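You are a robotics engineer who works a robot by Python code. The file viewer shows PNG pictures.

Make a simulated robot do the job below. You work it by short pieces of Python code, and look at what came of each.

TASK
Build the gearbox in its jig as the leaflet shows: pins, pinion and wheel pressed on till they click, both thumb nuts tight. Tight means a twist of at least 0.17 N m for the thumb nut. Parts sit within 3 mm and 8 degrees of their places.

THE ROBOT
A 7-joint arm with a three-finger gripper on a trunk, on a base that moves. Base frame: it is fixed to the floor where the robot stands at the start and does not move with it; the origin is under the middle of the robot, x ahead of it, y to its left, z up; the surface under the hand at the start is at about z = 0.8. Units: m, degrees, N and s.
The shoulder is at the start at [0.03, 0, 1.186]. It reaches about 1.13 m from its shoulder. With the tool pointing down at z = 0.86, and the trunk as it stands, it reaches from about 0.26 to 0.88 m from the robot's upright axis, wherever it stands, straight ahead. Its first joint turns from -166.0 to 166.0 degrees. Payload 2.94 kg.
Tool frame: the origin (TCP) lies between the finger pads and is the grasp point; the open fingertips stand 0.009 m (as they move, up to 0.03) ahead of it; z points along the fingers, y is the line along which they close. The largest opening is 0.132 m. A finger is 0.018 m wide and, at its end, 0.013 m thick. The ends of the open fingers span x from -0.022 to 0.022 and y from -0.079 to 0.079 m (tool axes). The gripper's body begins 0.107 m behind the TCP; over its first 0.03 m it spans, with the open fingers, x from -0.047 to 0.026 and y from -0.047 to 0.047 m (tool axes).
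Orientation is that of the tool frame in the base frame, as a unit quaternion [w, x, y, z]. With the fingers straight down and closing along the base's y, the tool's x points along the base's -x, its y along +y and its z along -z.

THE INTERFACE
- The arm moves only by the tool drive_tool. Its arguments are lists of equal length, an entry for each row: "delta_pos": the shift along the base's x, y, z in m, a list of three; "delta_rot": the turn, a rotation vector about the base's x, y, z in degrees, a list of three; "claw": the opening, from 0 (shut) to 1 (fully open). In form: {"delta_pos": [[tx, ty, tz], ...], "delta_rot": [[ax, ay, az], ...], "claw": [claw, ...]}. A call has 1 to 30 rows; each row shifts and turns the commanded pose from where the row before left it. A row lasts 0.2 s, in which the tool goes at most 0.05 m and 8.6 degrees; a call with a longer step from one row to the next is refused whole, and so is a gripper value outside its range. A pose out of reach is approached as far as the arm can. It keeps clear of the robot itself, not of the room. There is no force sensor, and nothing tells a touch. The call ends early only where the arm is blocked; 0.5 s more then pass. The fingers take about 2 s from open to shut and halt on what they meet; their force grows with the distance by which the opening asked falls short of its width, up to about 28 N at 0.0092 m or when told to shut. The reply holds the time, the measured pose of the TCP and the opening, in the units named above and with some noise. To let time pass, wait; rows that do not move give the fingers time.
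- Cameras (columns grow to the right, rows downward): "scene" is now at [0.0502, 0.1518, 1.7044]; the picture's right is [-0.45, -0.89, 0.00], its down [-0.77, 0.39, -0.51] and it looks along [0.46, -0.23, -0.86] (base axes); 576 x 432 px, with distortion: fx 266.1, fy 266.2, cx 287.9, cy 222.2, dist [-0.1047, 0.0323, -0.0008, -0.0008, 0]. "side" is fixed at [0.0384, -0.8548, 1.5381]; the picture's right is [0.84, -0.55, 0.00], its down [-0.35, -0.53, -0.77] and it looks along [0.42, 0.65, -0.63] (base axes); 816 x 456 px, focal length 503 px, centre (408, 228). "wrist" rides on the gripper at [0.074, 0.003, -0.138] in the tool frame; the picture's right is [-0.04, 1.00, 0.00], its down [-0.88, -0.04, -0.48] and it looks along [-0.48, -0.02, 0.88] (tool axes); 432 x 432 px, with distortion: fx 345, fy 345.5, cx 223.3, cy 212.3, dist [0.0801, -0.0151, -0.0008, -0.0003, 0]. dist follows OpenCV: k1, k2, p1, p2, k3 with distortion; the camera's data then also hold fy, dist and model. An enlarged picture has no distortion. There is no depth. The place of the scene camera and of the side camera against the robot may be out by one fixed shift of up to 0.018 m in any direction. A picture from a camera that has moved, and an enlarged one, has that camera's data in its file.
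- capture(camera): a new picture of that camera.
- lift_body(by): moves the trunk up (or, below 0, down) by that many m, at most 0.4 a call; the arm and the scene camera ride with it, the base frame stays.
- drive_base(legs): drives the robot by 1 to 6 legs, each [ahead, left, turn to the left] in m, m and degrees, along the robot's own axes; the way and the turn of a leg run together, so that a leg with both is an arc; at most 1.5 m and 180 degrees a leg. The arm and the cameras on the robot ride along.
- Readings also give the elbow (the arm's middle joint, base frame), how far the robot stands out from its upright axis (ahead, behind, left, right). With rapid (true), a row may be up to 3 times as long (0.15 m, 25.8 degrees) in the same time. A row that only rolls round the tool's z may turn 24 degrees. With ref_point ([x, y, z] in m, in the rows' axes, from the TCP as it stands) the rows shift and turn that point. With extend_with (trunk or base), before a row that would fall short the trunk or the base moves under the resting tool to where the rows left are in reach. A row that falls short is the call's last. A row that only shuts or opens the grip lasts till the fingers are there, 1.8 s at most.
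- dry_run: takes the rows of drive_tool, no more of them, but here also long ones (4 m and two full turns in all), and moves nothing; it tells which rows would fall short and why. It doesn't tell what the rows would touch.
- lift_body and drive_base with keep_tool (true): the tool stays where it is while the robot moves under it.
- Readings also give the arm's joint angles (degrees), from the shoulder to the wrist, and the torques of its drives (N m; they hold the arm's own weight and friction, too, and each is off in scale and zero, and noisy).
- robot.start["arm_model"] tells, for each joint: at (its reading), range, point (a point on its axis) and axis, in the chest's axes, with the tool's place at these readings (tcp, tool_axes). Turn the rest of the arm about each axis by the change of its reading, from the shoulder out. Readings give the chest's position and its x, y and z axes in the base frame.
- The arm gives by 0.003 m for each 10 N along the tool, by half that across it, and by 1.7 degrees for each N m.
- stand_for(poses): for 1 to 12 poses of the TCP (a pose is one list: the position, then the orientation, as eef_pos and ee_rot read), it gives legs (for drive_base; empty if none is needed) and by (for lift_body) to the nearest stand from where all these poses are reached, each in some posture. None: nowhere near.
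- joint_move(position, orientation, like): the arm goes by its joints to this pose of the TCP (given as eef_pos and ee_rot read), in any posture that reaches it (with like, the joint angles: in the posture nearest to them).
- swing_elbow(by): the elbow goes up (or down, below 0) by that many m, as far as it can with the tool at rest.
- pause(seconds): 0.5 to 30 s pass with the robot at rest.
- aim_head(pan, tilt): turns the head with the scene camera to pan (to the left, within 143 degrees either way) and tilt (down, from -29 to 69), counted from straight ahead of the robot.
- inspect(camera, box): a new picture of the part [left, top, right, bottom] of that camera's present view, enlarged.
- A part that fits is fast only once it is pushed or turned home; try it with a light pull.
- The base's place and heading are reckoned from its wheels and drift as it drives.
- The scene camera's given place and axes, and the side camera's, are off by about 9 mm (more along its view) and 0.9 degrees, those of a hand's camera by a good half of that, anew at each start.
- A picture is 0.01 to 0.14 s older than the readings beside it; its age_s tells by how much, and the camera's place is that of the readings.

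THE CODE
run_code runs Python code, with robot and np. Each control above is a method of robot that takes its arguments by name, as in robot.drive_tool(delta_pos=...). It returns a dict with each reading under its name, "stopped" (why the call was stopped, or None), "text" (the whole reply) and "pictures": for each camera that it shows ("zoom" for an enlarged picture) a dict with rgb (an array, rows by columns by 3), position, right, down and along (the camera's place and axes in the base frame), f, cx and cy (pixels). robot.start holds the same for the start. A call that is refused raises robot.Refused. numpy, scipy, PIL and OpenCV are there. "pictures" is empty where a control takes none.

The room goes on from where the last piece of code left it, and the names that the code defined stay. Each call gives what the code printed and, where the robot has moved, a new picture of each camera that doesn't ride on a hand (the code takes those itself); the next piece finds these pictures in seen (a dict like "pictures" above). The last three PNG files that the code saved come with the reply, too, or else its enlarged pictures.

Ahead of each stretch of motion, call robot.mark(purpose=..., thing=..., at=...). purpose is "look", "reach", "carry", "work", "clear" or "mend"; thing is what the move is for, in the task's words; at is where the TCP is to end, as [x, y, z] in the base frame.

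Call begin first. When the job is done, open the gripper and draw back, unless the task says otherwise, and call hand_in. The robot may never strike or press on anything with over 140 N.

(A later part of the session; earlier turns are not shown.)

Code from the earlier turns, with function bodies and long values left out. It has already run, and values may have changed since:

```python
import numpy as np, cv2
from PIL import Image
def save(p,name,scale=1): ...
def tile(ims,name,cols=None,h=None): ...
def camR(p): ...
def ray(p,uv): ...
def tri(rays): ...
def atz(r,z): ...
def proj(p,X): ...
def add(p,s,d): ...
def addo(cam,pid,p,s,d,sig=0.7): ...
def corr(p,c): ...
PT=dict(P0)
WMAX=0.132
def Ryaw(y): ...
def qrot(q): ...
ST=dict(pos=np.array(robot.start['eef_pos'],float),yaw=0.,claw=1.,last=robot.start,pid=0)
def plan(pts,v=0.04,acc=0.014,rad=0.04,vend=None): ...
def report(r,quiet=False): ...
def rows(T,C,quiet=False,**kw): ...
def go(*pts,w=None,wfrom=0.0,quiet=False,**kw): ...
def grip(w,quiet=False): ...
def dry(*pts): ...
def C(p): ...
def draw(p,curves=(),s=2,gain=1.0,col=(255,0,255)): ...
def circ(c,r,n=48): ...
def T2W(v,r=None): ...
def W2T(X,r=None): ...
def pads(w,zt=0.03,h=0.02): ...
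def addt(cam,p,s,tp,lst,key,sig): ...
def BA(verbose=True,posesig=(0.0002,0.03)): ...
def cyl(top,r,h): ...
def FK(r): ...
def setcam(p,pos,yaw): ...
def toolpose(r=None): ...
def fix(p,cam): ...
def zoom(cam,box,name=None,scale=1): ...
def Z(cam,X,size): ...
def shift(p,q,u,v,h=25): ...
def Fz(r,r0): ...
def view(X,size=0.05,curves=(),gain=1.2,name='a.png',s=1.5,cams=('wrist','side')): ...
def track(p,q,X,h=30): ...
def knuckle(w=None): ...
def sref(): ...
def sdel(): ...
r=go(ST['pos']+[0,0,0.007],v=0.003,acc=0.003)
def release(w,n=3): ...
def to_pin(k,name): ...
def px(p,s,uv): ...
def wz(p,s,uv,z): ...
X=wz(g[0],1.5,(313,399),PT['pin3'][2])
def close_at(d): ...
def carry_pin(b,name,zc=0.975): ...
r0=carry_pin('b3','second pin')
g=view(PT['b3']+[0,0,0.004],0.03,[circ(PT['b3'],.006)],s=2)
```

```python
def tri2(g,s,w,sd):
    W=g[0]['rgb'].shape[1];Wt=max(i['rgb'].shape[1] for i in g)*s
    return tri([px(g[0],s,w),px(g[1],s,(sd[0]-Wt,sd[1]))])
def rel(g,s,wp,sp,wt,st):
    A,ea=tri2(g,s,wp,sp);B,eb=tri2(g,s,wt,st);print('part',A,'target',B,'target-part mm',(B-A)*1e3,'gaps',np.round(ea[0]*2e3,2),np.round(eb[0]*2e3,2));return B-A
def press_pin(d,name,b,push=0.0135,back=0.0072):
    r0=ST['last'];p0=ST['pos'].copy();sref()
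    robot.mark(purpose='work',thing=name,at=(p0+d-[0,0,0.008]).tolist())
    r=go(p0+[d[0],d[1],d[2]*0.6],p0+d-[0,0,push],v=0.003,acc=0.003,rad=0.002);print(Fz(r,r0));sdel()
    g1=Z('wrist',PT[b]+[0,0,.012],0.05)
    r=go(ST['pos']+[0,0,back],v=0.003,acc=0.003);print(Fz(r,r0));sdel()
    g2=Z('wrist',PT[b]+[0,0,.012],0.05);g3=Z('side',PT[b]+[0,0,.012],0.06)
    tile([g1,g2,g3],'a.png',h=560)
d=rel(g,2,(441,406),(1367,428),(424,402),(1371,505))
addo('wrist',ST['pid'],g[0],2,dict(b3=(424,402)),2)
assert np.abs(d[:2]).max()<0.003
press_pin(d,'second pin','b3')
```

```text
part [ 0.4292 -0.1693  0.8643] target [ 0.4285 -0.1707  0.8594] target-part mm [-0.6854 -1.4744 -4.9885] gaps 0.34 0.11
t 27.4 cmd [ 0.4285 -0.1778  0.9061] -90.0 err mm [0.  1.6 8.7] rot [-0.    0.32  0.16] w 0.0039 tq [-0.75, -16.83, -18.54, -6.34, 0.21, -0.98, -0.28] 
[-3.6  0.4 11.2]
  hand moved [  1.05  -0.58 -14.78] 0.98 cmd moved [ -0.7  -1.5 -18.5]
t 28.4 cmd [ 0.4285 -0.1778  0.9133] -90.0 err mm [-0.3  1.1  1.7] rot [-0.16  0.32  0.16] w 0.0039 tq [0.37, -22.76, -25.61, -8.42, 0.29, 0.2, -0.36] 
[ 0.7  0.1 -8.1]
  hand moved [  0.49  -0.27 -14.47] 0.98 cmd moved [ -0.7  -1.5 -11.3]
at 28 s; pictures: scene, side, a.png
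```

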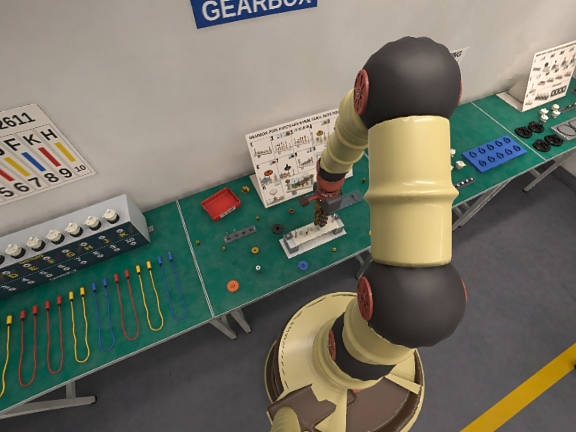

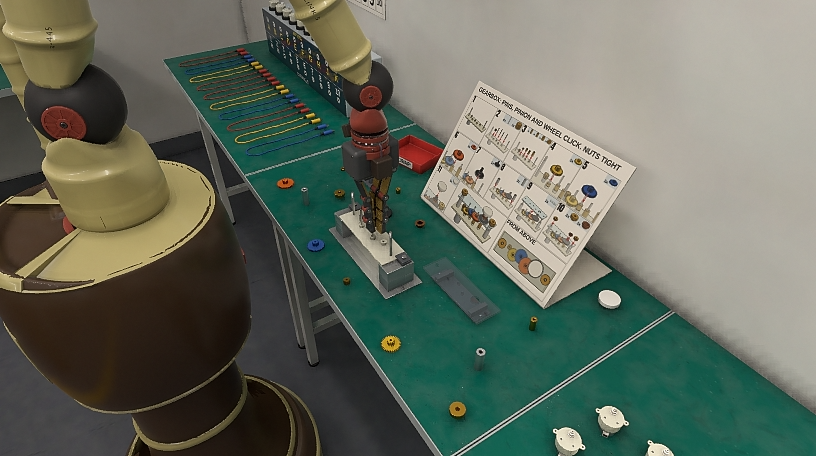

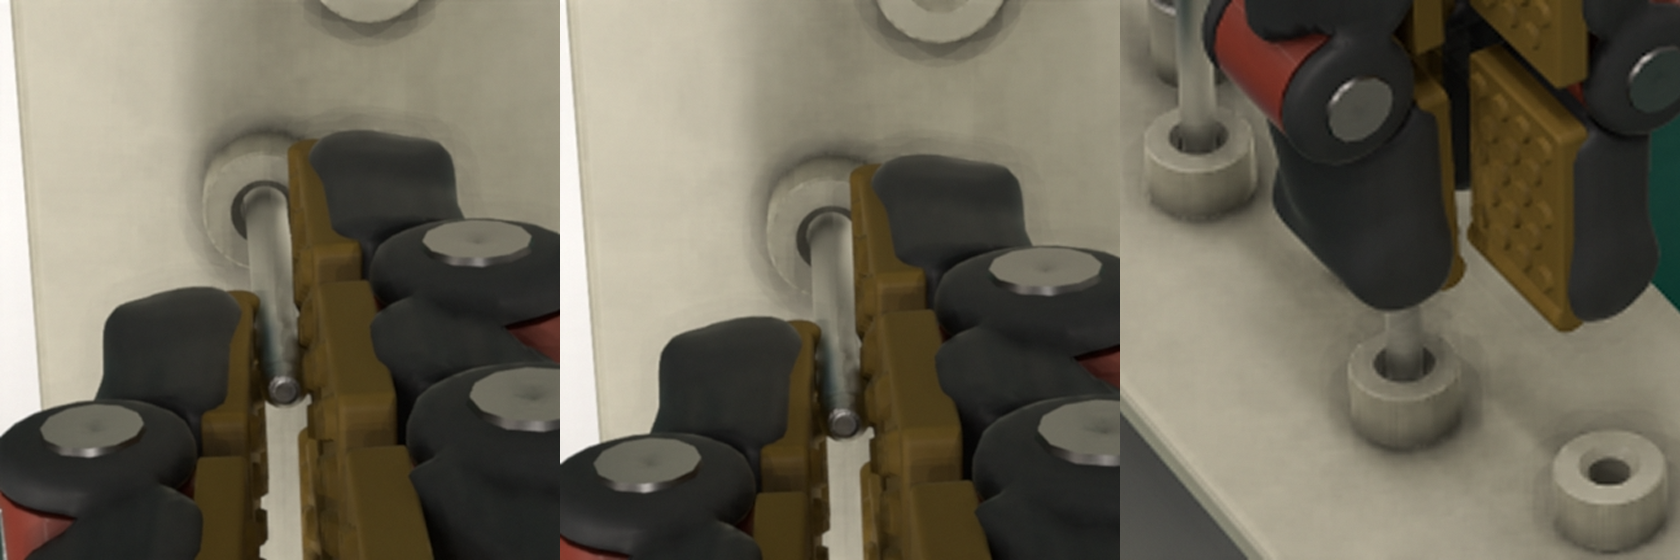

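```python
robot.mark(purpose='clear',thing='second pin',at=[0.4285,-0.178,0.96])
release(0.014)
PT['pin2'][:2]+=[-0.0006,-0.0008];PT['pin1'][:2]+=[-0.0006,-0.0008]
to_pin('pin2','third pin')
g=[Z('wrist',PT['pin2']-[0,0,0.012],0.05),Z('side',PT['b2']+[0,0,0.02],0.08)]
tile([draw(i,[PT['pin2'],PT['b1']+[0,0,.039],PT['b3']+[0,0,.039],circ(PT['b3'],.006)],s=1.5,gain=1.3) for i in g],'a.png')
```

```text
t 34.1 cmd [0.5692 0.0984 0.8572] -90.0 err mm [-0.4  0.7  3.3] rot [ 0.08 -0.08 -0.16] w 0.0141 tq [0.38, -26.98, -24.79, -7.84, 0.23, 0.19, -0.36]
at 34 s; pictures: scene, side, a.png
```

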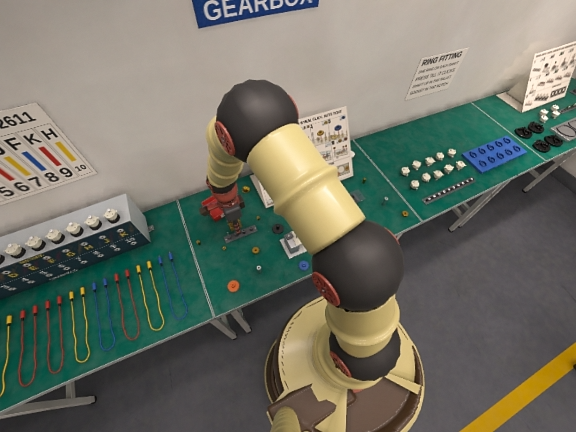

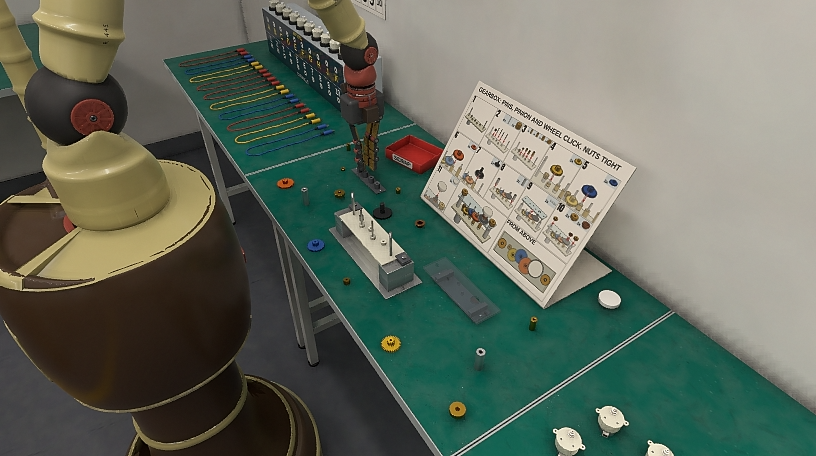

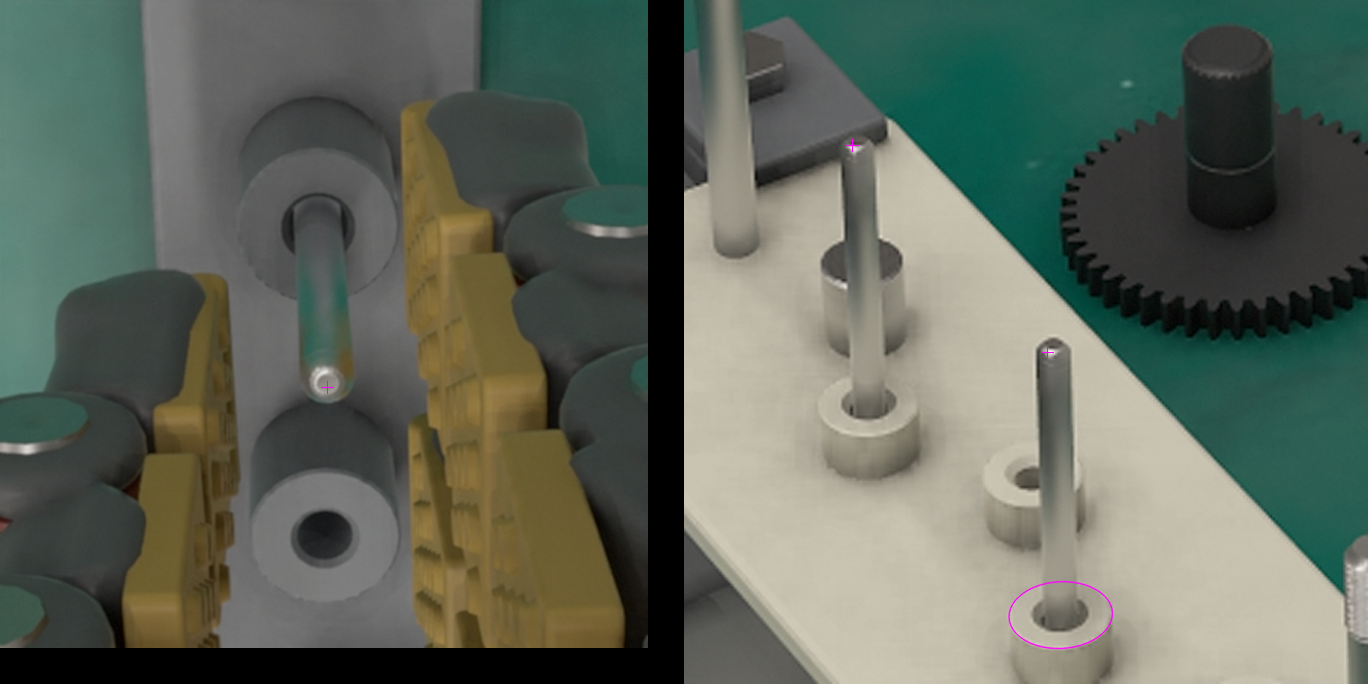

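```python
addo('wrist',ST['pid'],g[0],1.5,dict(pin2=(325,382)),1.5)
grip(0)
r0=carry_pin('b2','third pin')
g=view(PT['b2']+[0,0,0.004],0.03,[circ(PT['b2'],.006)],s=2)
```

```text
t 35.3 cmd [0.5692 0.0984 0.8572] -90.0 err mm [-0.7  1.   3.5] rot [ 0.    0.   -0.16] w 0.0038 tq [0.04, -27.27, -24.53, -7.3, 0.08, 0.13, -0.32] 
t 39.5 cmd [ 0.4397 -0.1525  0.9246] -90.0 err mm [-2.2 -0.8  4.2] rot [ 0.08 -0.08 -0.16] w 0.0038 tq [0.13, -19.46, -22.31, -7.64, 0.16, 0.2, -0.35]
at 40 s; pictures: scene, side, a.png
```

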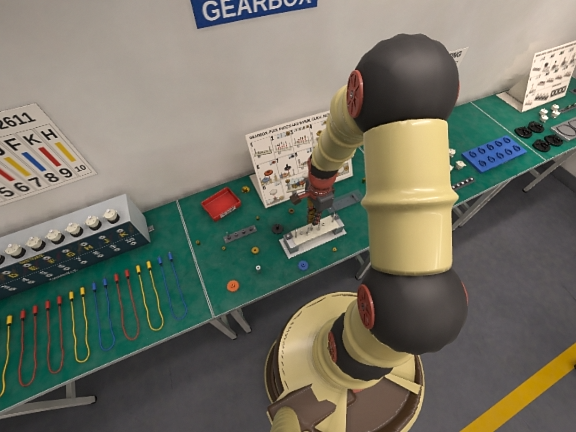

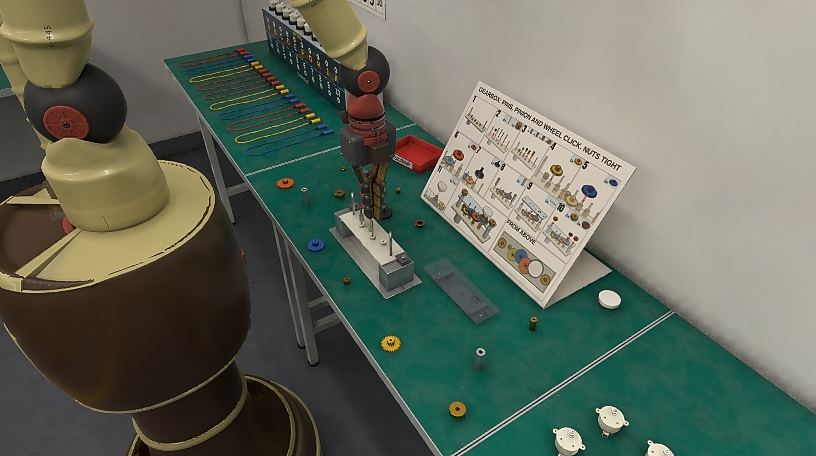

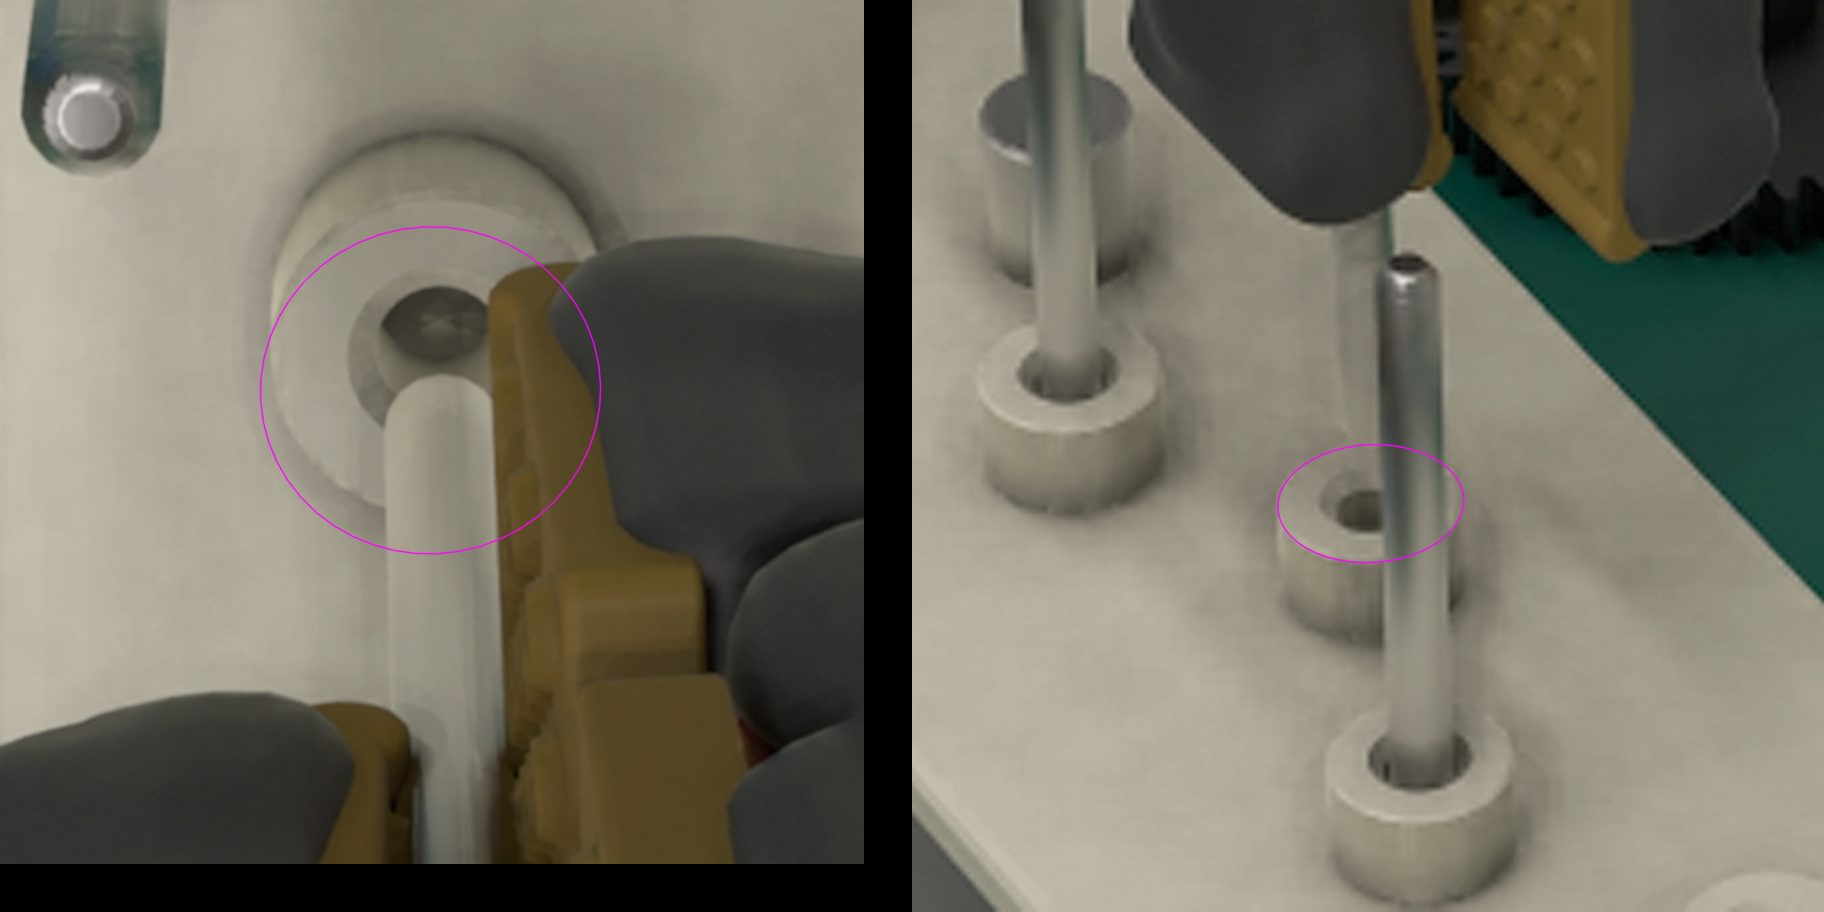

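```python
d=rel(g,2,(441,402),(1367,426),(438,360),(1370,503))
addo('wrist',ST['pid'],g[0],2,dict(b2=(438,360),p1top=(89,118)),2)
assert np.abs(d[:2]).max()<0.003
press_pin(d+[-0.0003,0,0],'third pin','b2',push=0.014)
```

```text
part [ 0.4398 -0.1453  0.8643] target [ 0.4396 -0.1457  0.8583] target-part mm [-0.1607 -0.4351 -6.0152] gaps 0.41 0.12
t 41.5 cmd [ 0.4392 -0.1529  0.9046] -90.0 err mm [-0.3  1.7  9.1] rot [-0.    0.16 -0.24] w 0.0038 tq [-0.61, -15.97, -17.93, -5.64, 0.29, -0.92, -0.25] 
[-3.9 -0.1 13.5]
  hand moved [  0.28  -0.16 -14.19] 0.97 cmd moved [ -0.5  -0.4 -20. ]
t 42.5 cmd [ 0.4392 -0.1529  0.9118] -90.0 err mm [-0.7  1.7  2. ] rot [-0.    0.16 -0.24] w 0.0038 tq [-0.25, -22.2, -23.8, -8.06, 0.27, -0.06, -0.46] 
[-0.8 -0.6 -3.9]
  hand moved [ -0.03   0.01 -14.69] 0.98 cmd moved [ -0.5  -0.4 -12.8]
at 43 s; pictures: scene, side, a.png
```

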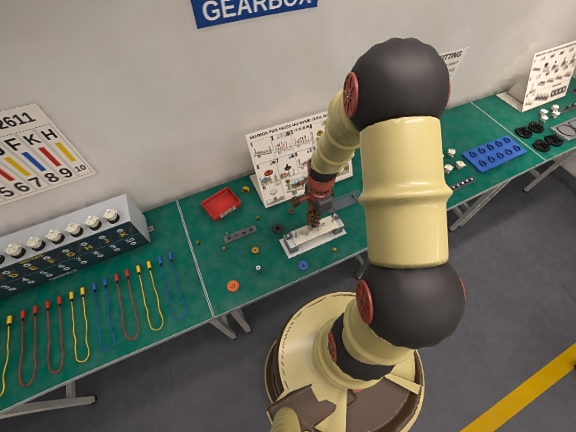

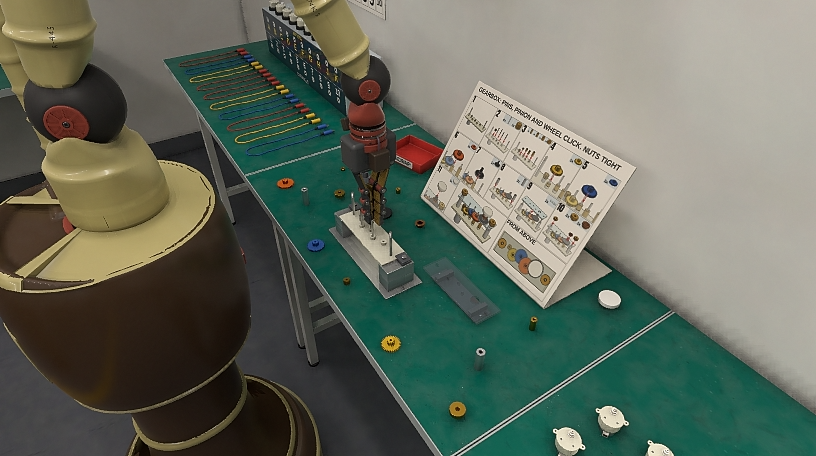

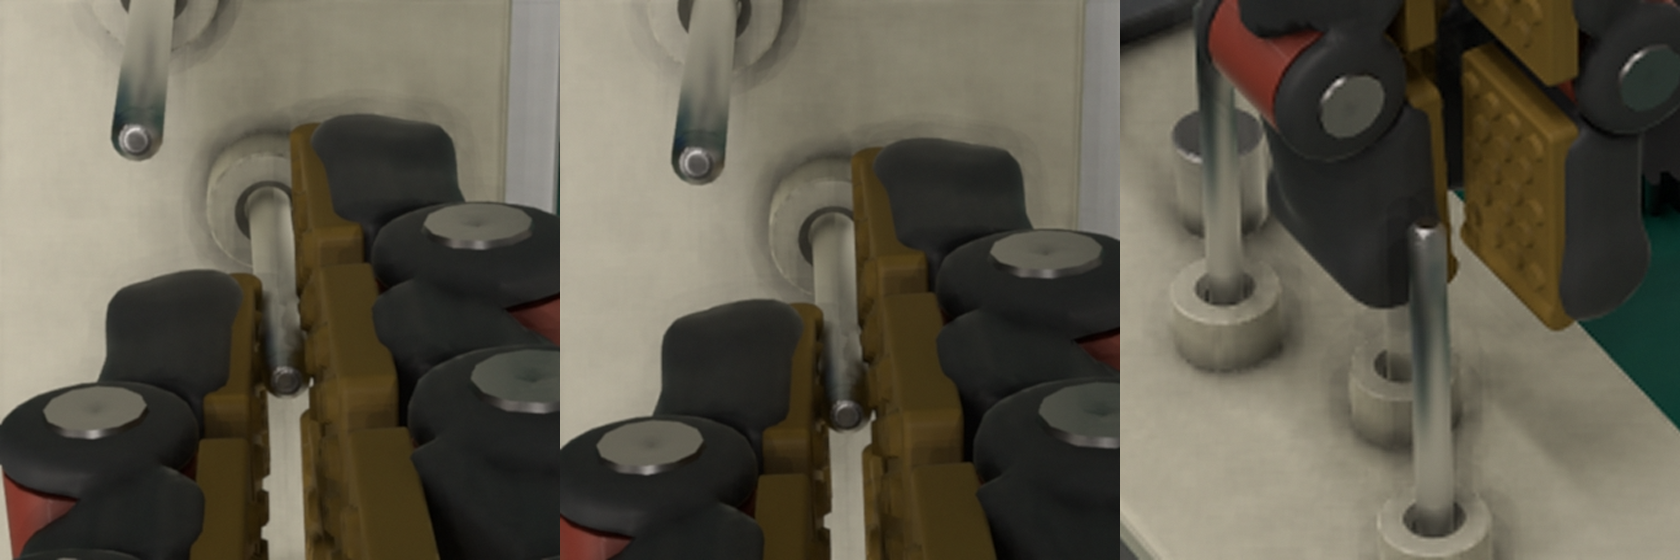

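```python
robot.mark(purpose='clear',thing='third pin',at=[0.439,-0.153,0.96])
release(0.014)
PT['pin1']=PT['pin2']+[0.0006,0.0302,0]
to_pin('pin1','fourth pin')
g=[Z('wrist',PT['pin1']-[0,0,0.012],0.05),Z('side',PT['b2']+[0,0,0.02],0.08)]
tile([draw(i,[PT['pin1']]+[PT[b]+[0,0,.039] for b in('b1','b2','b3')],s=1.5,gain=1.3) for i in g],'a.png')
```

```text
t 47.6 cmd [0.5698 0.1286 0.8572] -90.0 err mm [-0.9  2.   3.4] rot [-0.08  0.08 -0.16] w 0.0143 tq [0.34, -27.78, -25.05, -7.44, 0.21, 0.13, -0.39]
at 48 s; pictures: scene, side, a.png
```

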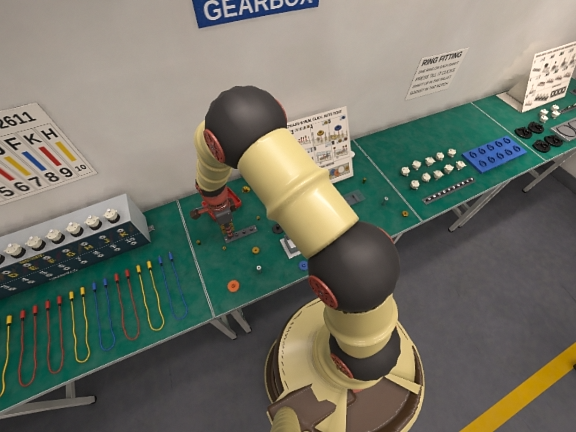

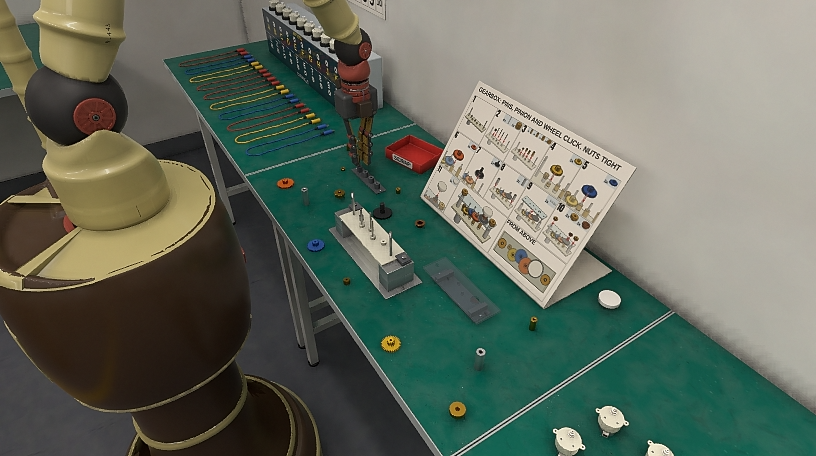

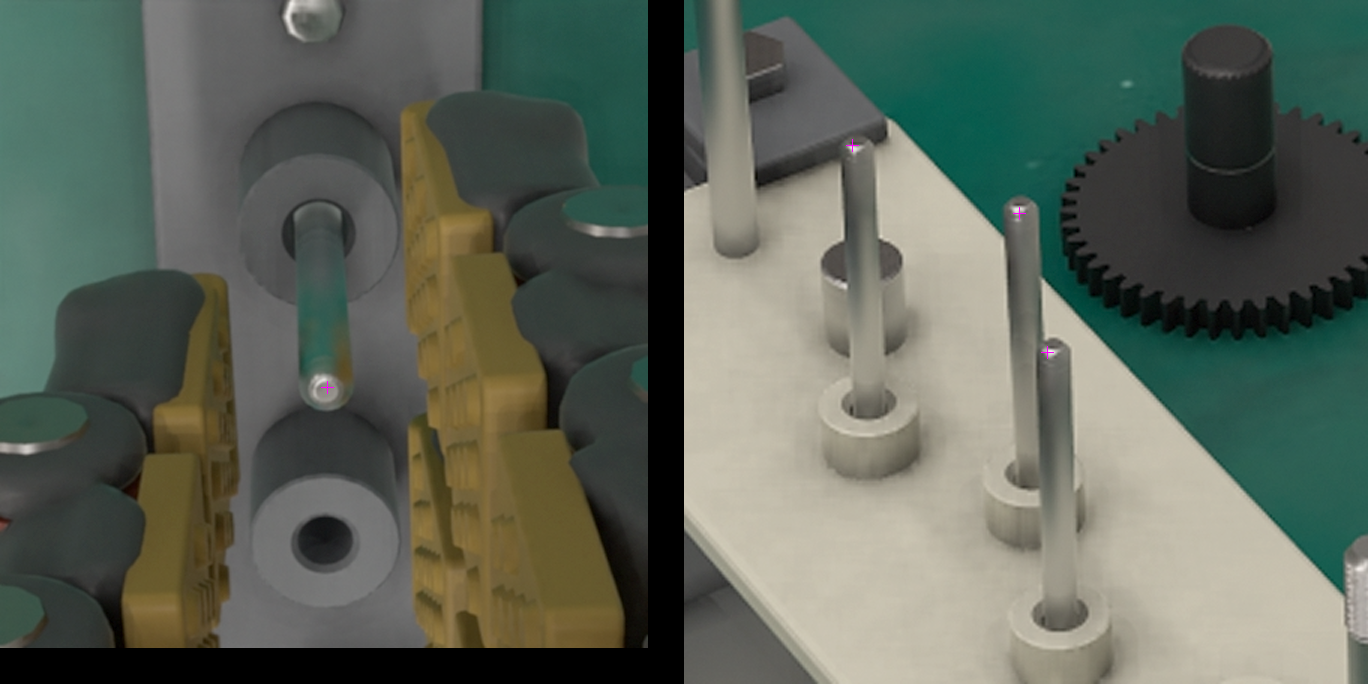

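```python
addo('wrist',ST['pid'],g[0],1.5,dict(pin1=(325,389)),1.5)
S1=Z('wrist',PT['sp1'],0.04);S1pid=ST['pid'];S1s=Z('side',PT['sp1'],0.04)
tile([draw(S1,[PT['sp1']],s=1.5),draw(S1s,[PT['sp1']],s=1.5)],'b.png')
grip(0)
r0=carry_pin('b4','fourth pin')
g=view(PT['b4']+[0,0,0.004],0.03,[circ(PT['b4'],.006)],s=2)
```

```text
t 48.6 cmd [0.5698 0.1286 0.8572] -90.0 err mm [-0.8  2.3  2.9] rot [-0.24  0.08 -0.16] w 0.0039 tq [0.01, -27.42, -24.75, -7.78, 0.11, 0.12, -0.32] 
t 53.1 cmd [ 0.4386 -0.2029  0.9246] -90.0 err mm [-0.3  2.5  4.1] rot [-0.08  0.08 -0.16] w 0.0039 tq [0.43, -20.37, -23.08, -7.8, 0.14, 0.26, -0.32]
at 53 s; pictures: scene, side, b.png, a.png
```

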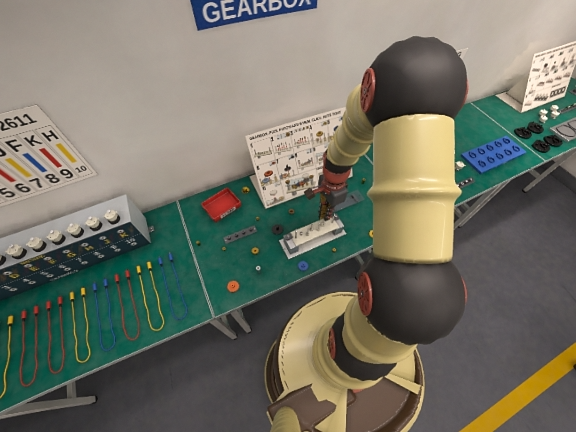

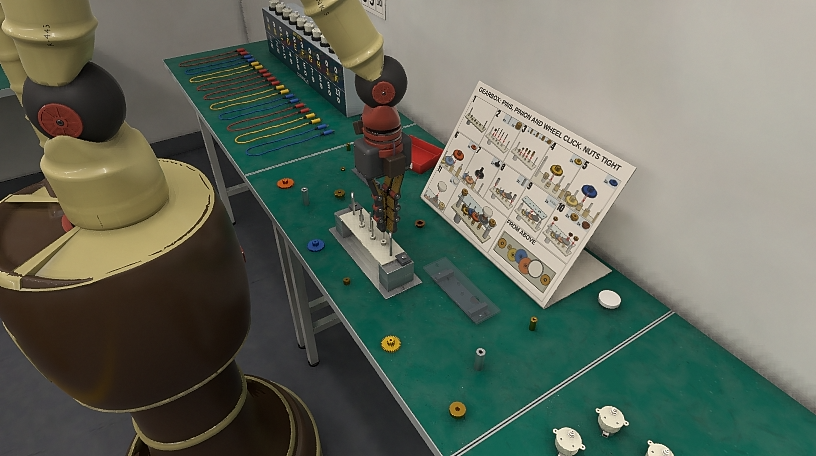

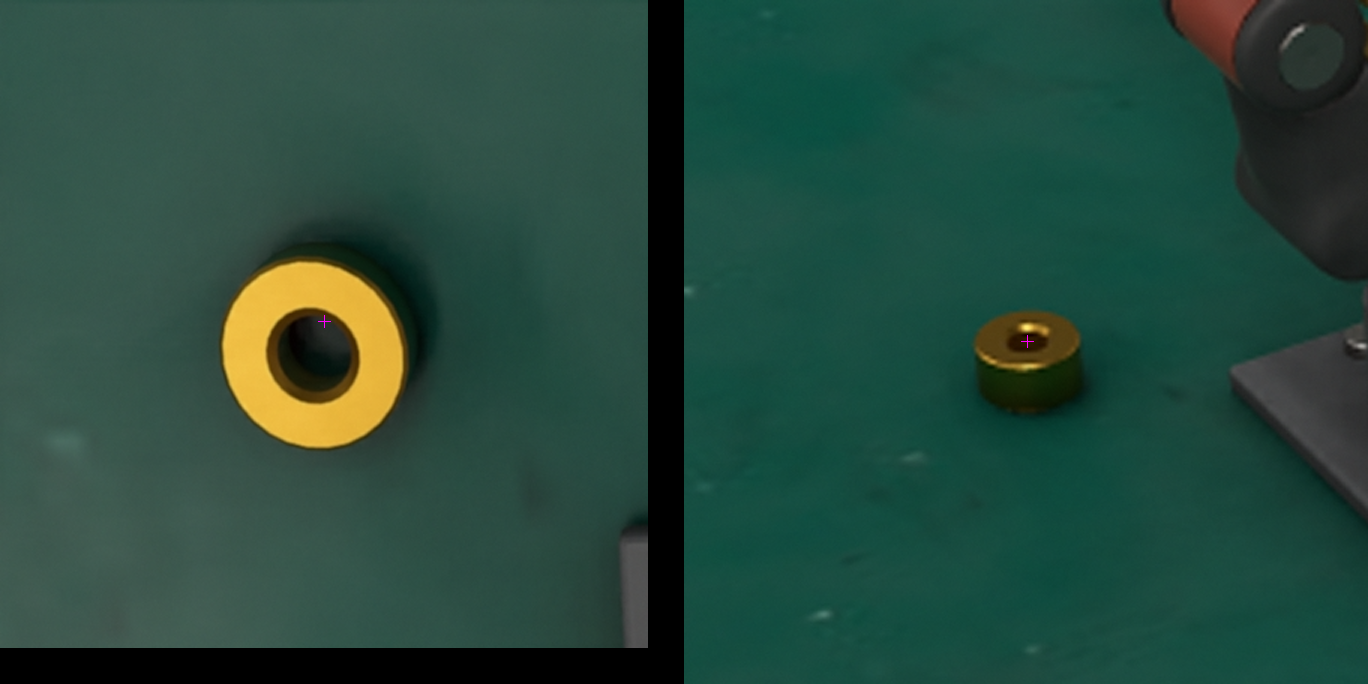

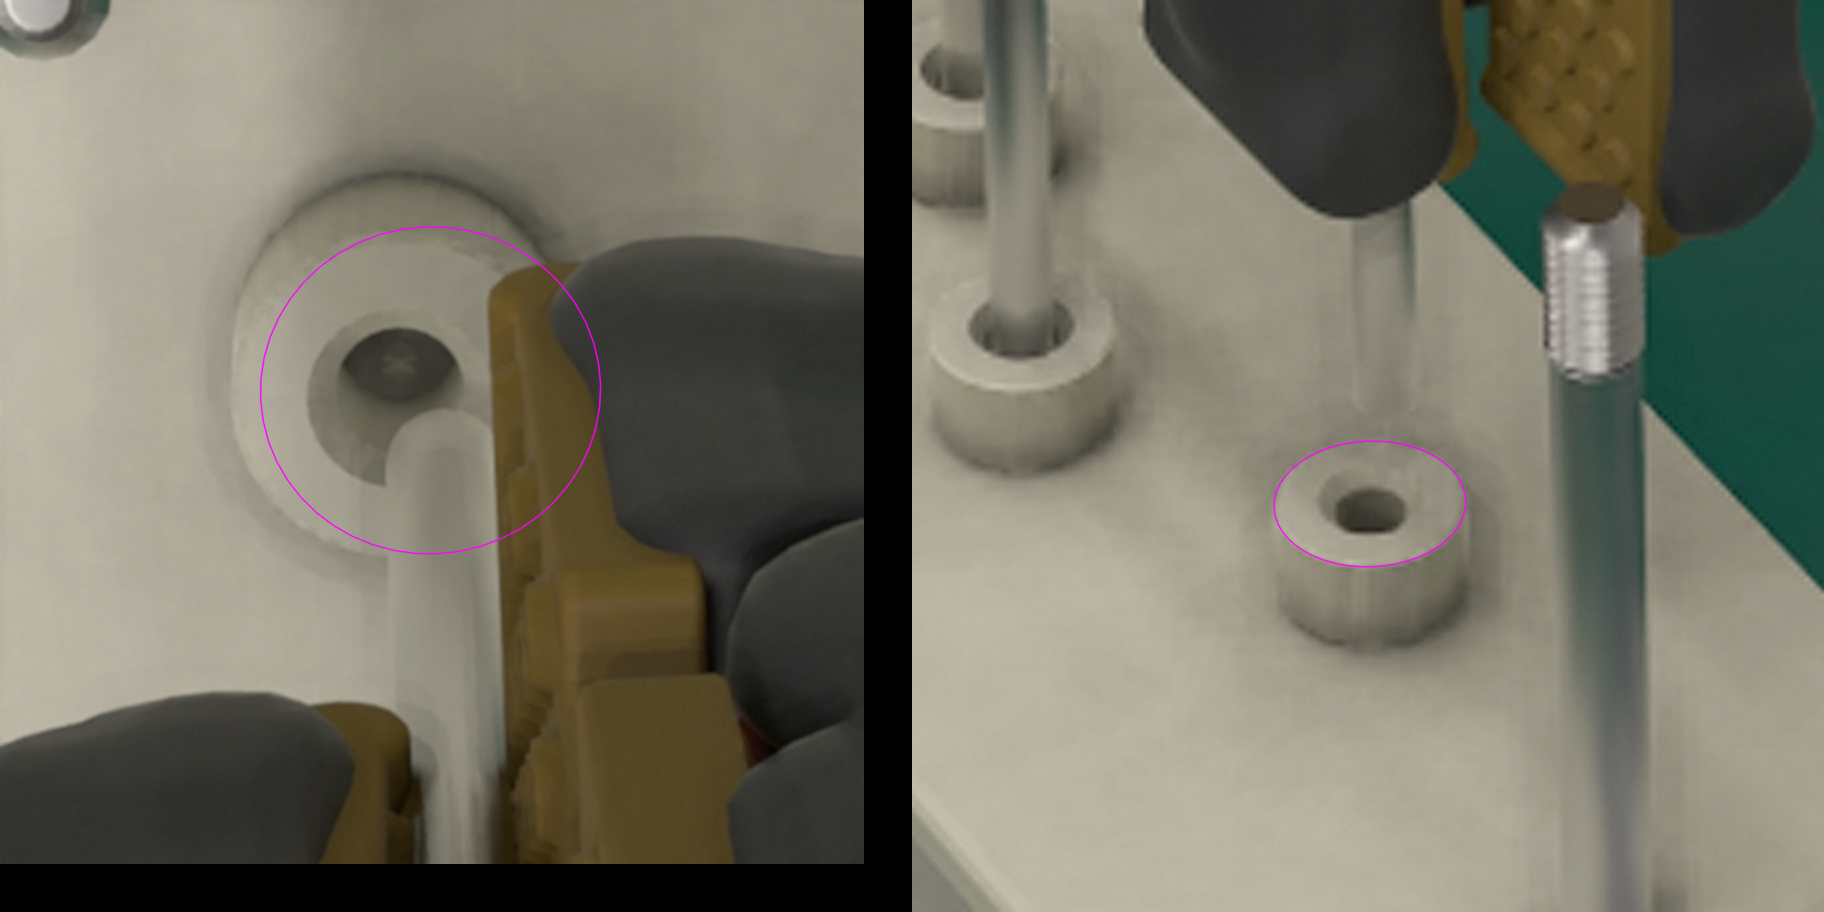

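```python
addo('wrist',S1pid,S1,1.5,dict(sp1=(313,355)),1.5);addo('side',0,S1s,1.5,dict(sp1=(1028-684,340)),1.5)
d=rel(g,2,(443,436),(1386,414),(399,399),(1370,504))
addo('wrist',ST['pid'],g[0],2,dict(b4=(399,399)),2)
assert np.abs(d[:2]).max()<0.003
press_pin(d+[-0.0003,0,0],'fourth pin','b4',push=0.014,back=0.0075)
BA(['b1','b2','b3','b4','shaft','studL','studR','pinion','sp1','sp2','sp3','sp4'],posesig=(0.0005,0.1))
q=[Z('side',PT['pinion'],0.035),Z('scene',PT['pinion'],0.035)]
tile([draw(i,[circ(PT['pinion'],.0075),circ(PT['pinion']-[0,0,.011],.0075)],s=1.5,gain=1.3) for i in q],'b.png')
```

```text
part [ 0.439  -0.1967  0.8656] target [ 0.4374 -0.1973  0.8595] target-part mm [-1.6015 -0.6371 -6.1553] gaps 1.22 0.94
t 54.8 cmd [ 0.4367 -0.2035  0.9045] -90.0 err mm [-1.2  2.6  9.9] rot [-0.08 -0.08 -0.16] w 0.0039 tq [-0.58, -15.08, -16.66, -4.55, 0.06, -0.03, -0.3] 
[-1.3 -0.7 14.4]
  hand moved [ -0.68   0.4  -15.47] 0.96 cmd moved [ -1.9  -0.6 -20.2]
t 55.8 cmd [ 0.4367 -0.2035  0.912 ] -90.0 err mm [-1.3  2.8  2.4] rot [-0.16 -0.   -0.16] w 0.0039 tq [0.28, -22.24, -23.02, -6.24, 0.03, 0.73, -0.3] 
[ 2.  -0.9 -3.3]
  hand moved [ -0.79   0.47 -15.43] 0.96 cmd moved [ -1.9  -0.6 -12.7]
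rms 0.39183547492082194 tool rms 2.7491058081542343 bad [] {}
side [ 8.9408  8.677  18.7465] [-0.0864  0.707   0.2368] sd [1.37 1.54 1.77] [0.08 0.07 0.08]
scene [-0.8678  4.2477  0.8343] [ 0.4311  0.2188 -0.4786] sd [2.5  2.69 1.31] [0.16 0.15 0.07]
wrist [-3.5339 -0.9225  2.8182] [-0.1494 -0.1892  0.3526] sd [0.39 0.42 0.51] [0.12 0.12 0.1 ]
sp3 [0.5994 0.2493 0.8148] [0.7 0.8 0.8]
sp1 [0.5382 0.1682 0.8009] [0.4 0.4 0.5]
sp2 [0.6027 0.0018 0.8075] [0.5 0.5 0.7]
studL [ 0.4356 -0.0807  0.9118] [0.2 0.3 0.4]
shaft [ 0.4399 -0.1049  0.8725] [0.2 0.3 0.3]
b1 [ 0.4295 -0.1245  0.8593] [0.3 0.3 0.3]
b2 [ 0.4391 -0.1465  0.8592] [0.3 0.3 0.3]
b3 [ 0.4285 -0.1705  0.8593] [0.3 0.3 0.3]
b4 [ 0.4379 -0.197   0.8593] [0.3 0.3 0.3]
studR [ 0.4323 -0.2335  0.9116] [0.3 0.3 0.4]
pinion [ 0.348  -0.2003  0.8044] [0.5 0.6 0.7]
sp4 [ 0.5725 -0.4901  0.8213] [1.  0.8 1. ]
at 56 s; pictures: scene, side, a.png, b.png
```

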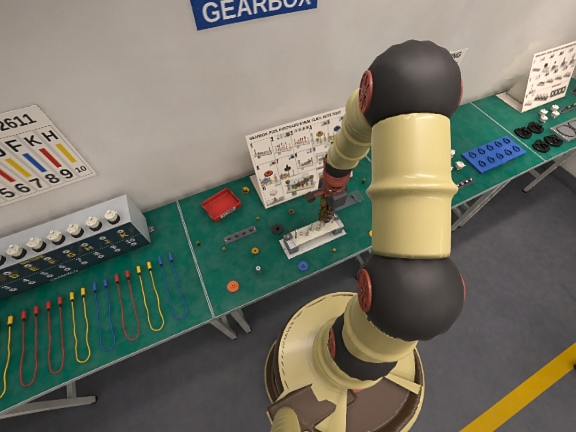

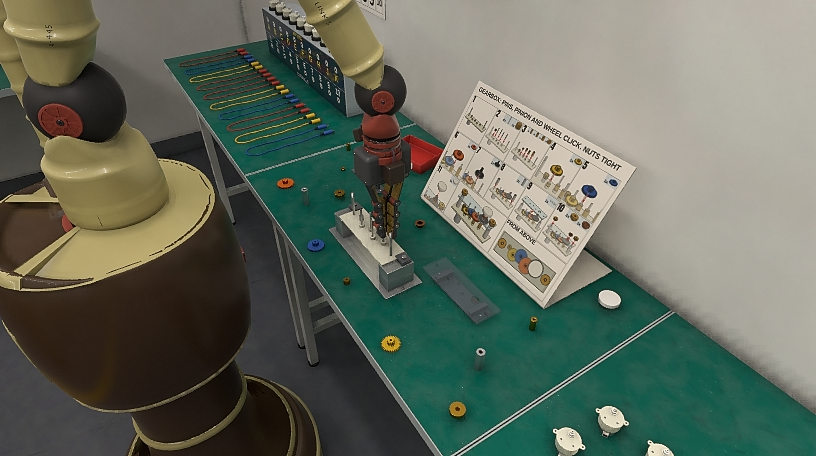

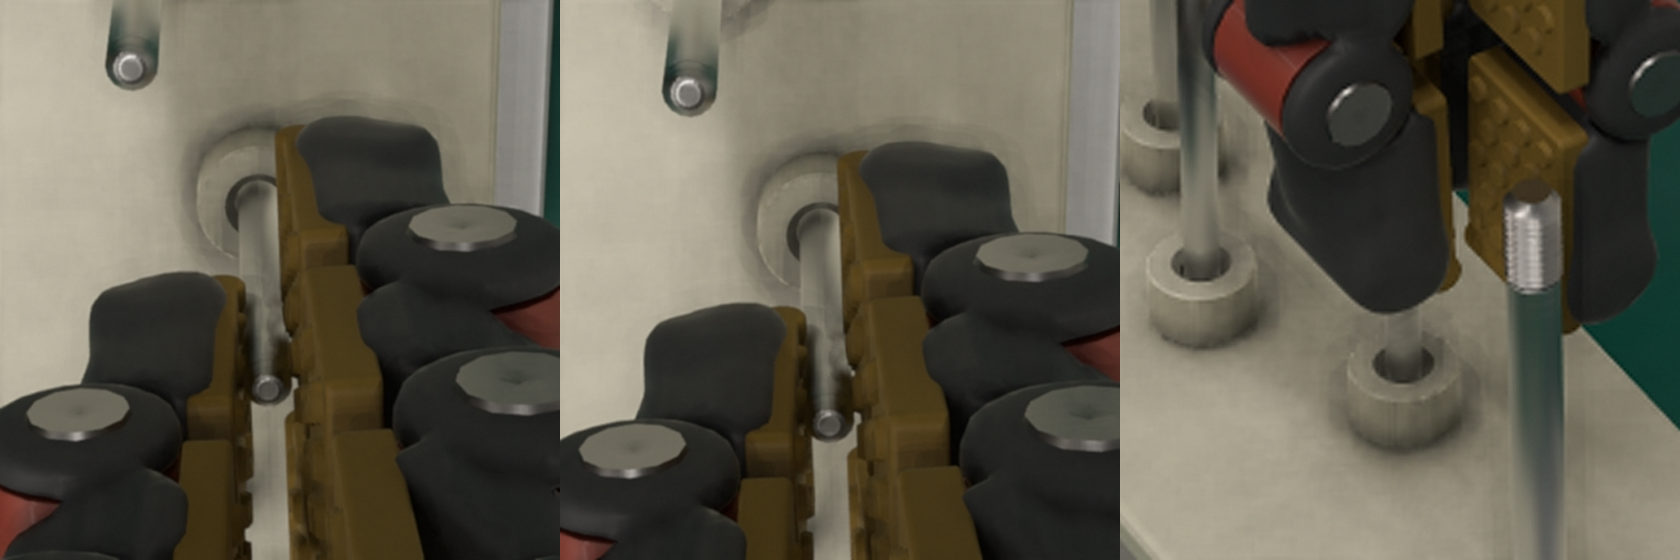

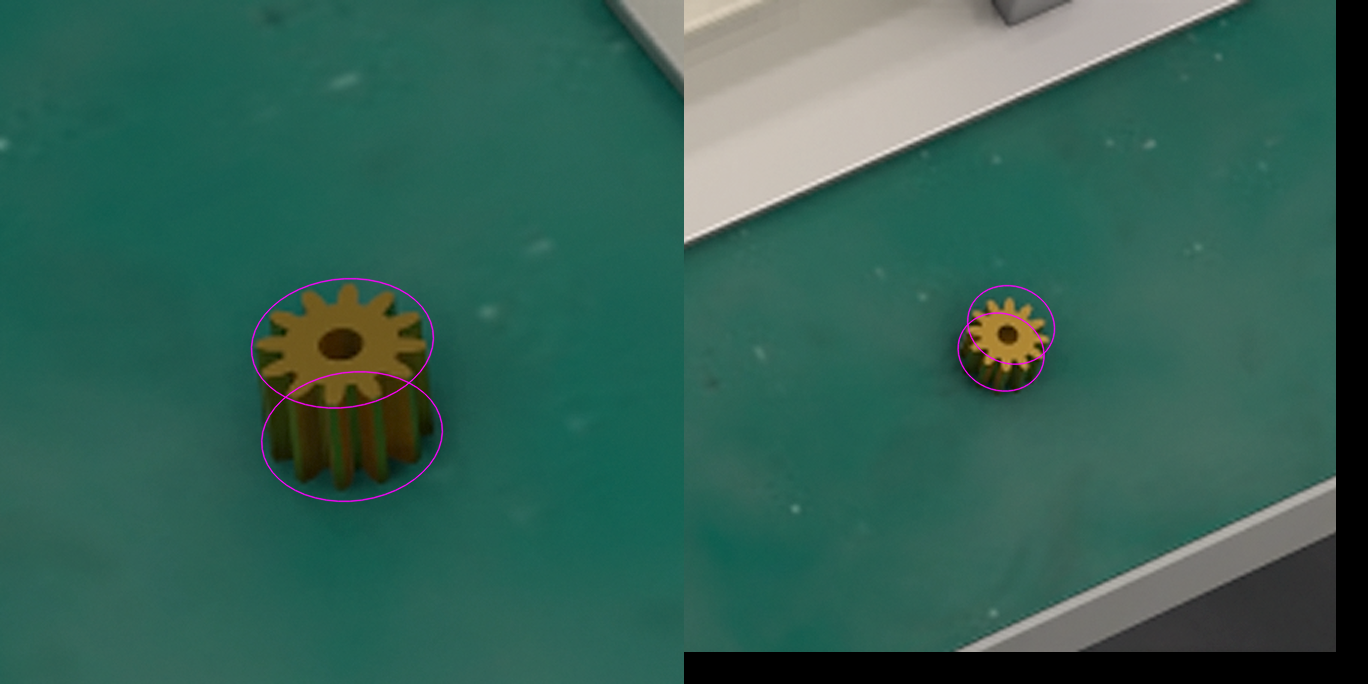

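```python
TAB=0.7944
robot.mark(purpose='clear',thing='fourth pin',at=[0.437,-0.2035,0.96])
release(0.014)
def reach(t,name,w,via=(),zup=0.975,zapp=0.06,wfrom=0.25):
    p0=ST['pos'].copy();t=np.array(t,float)
    robot.mark(purpose='reach',thing=name,at=t[:3].tolist())
    up=t.copy();up[2]=zapp if zapp>0.5 else t[2]+zapp
    return go([p0[0],p0[1],zup],*via,up,t,rad=0.03,acc=0.012,vend=0.005,w=w,wfrom=wfrom)
reach([PT['pinion'][0]-0.0006,PT['pinion'][1],0.8265],'pinion',0.024,zapp=0.96)
g=view(PT['pinion'],0.05,[circ(PT['pinion'],.007)],gain=1.4)
q=Z('side',(PT['b2']+PT['b3'])/2+[0,0,0.02],0.1);Image.fromarray(draw(q,[PT[b]+[0,0,.039] for b in('b1','b2','b3','b4')],s=1.5)).save('b.png')
```

```text
t 59.8 cmd [ 0.3474 -0.2003  0.8265] -90.0 err mm [-1.1  3.   3.7] rot [-0.16 -0.   -0.16] w 0.0241 tq [0.21, -19.45, -20.04, -4.29, 0.08, 0.03, -0.32]
at 60 s; pictures: scene, side, a.png, b.png
```

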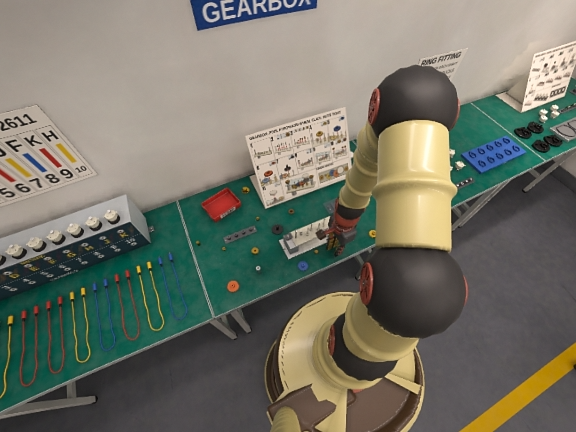

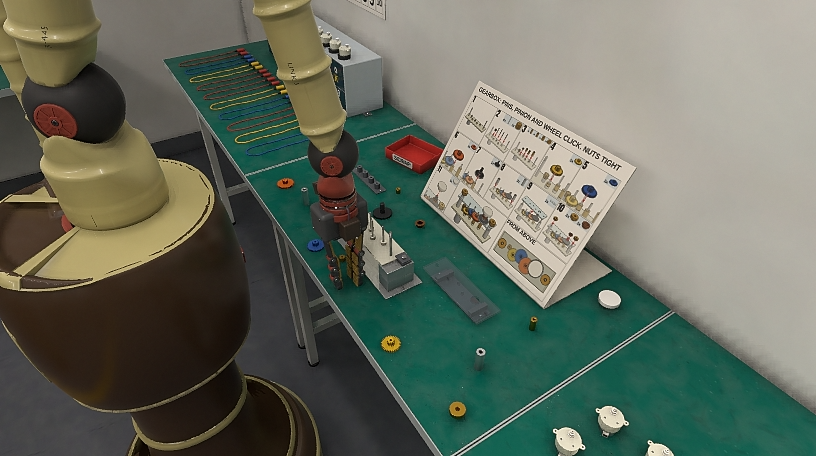

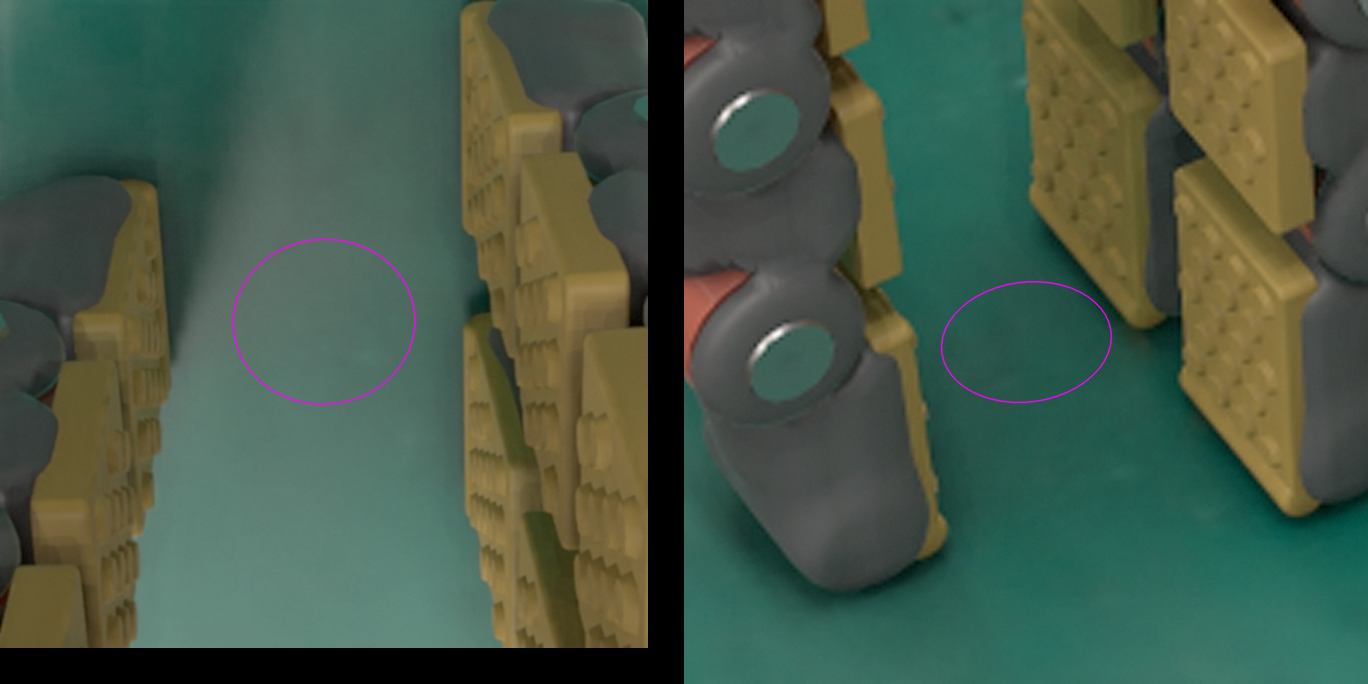

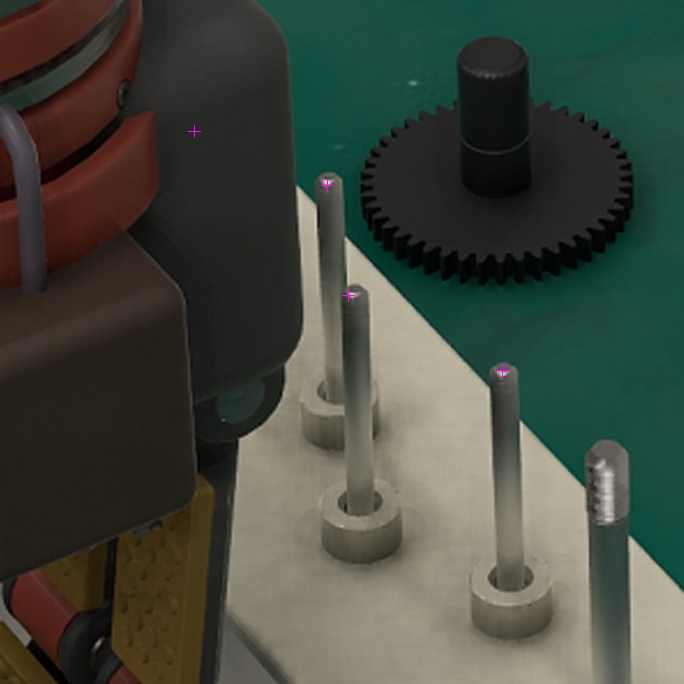

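```python
p=zoom('side',[290,225,410,300],'a.png',1.5)
p=fix(robot.capture(camera='wrist')['pictures']['wrist'],'wrist');save(p,'b.png',2)
p=zoom('scene',[285,215,385,290],'c.png',1.5)
```

```text
at 60 s; pictures: a.png, b.png, c.png
```

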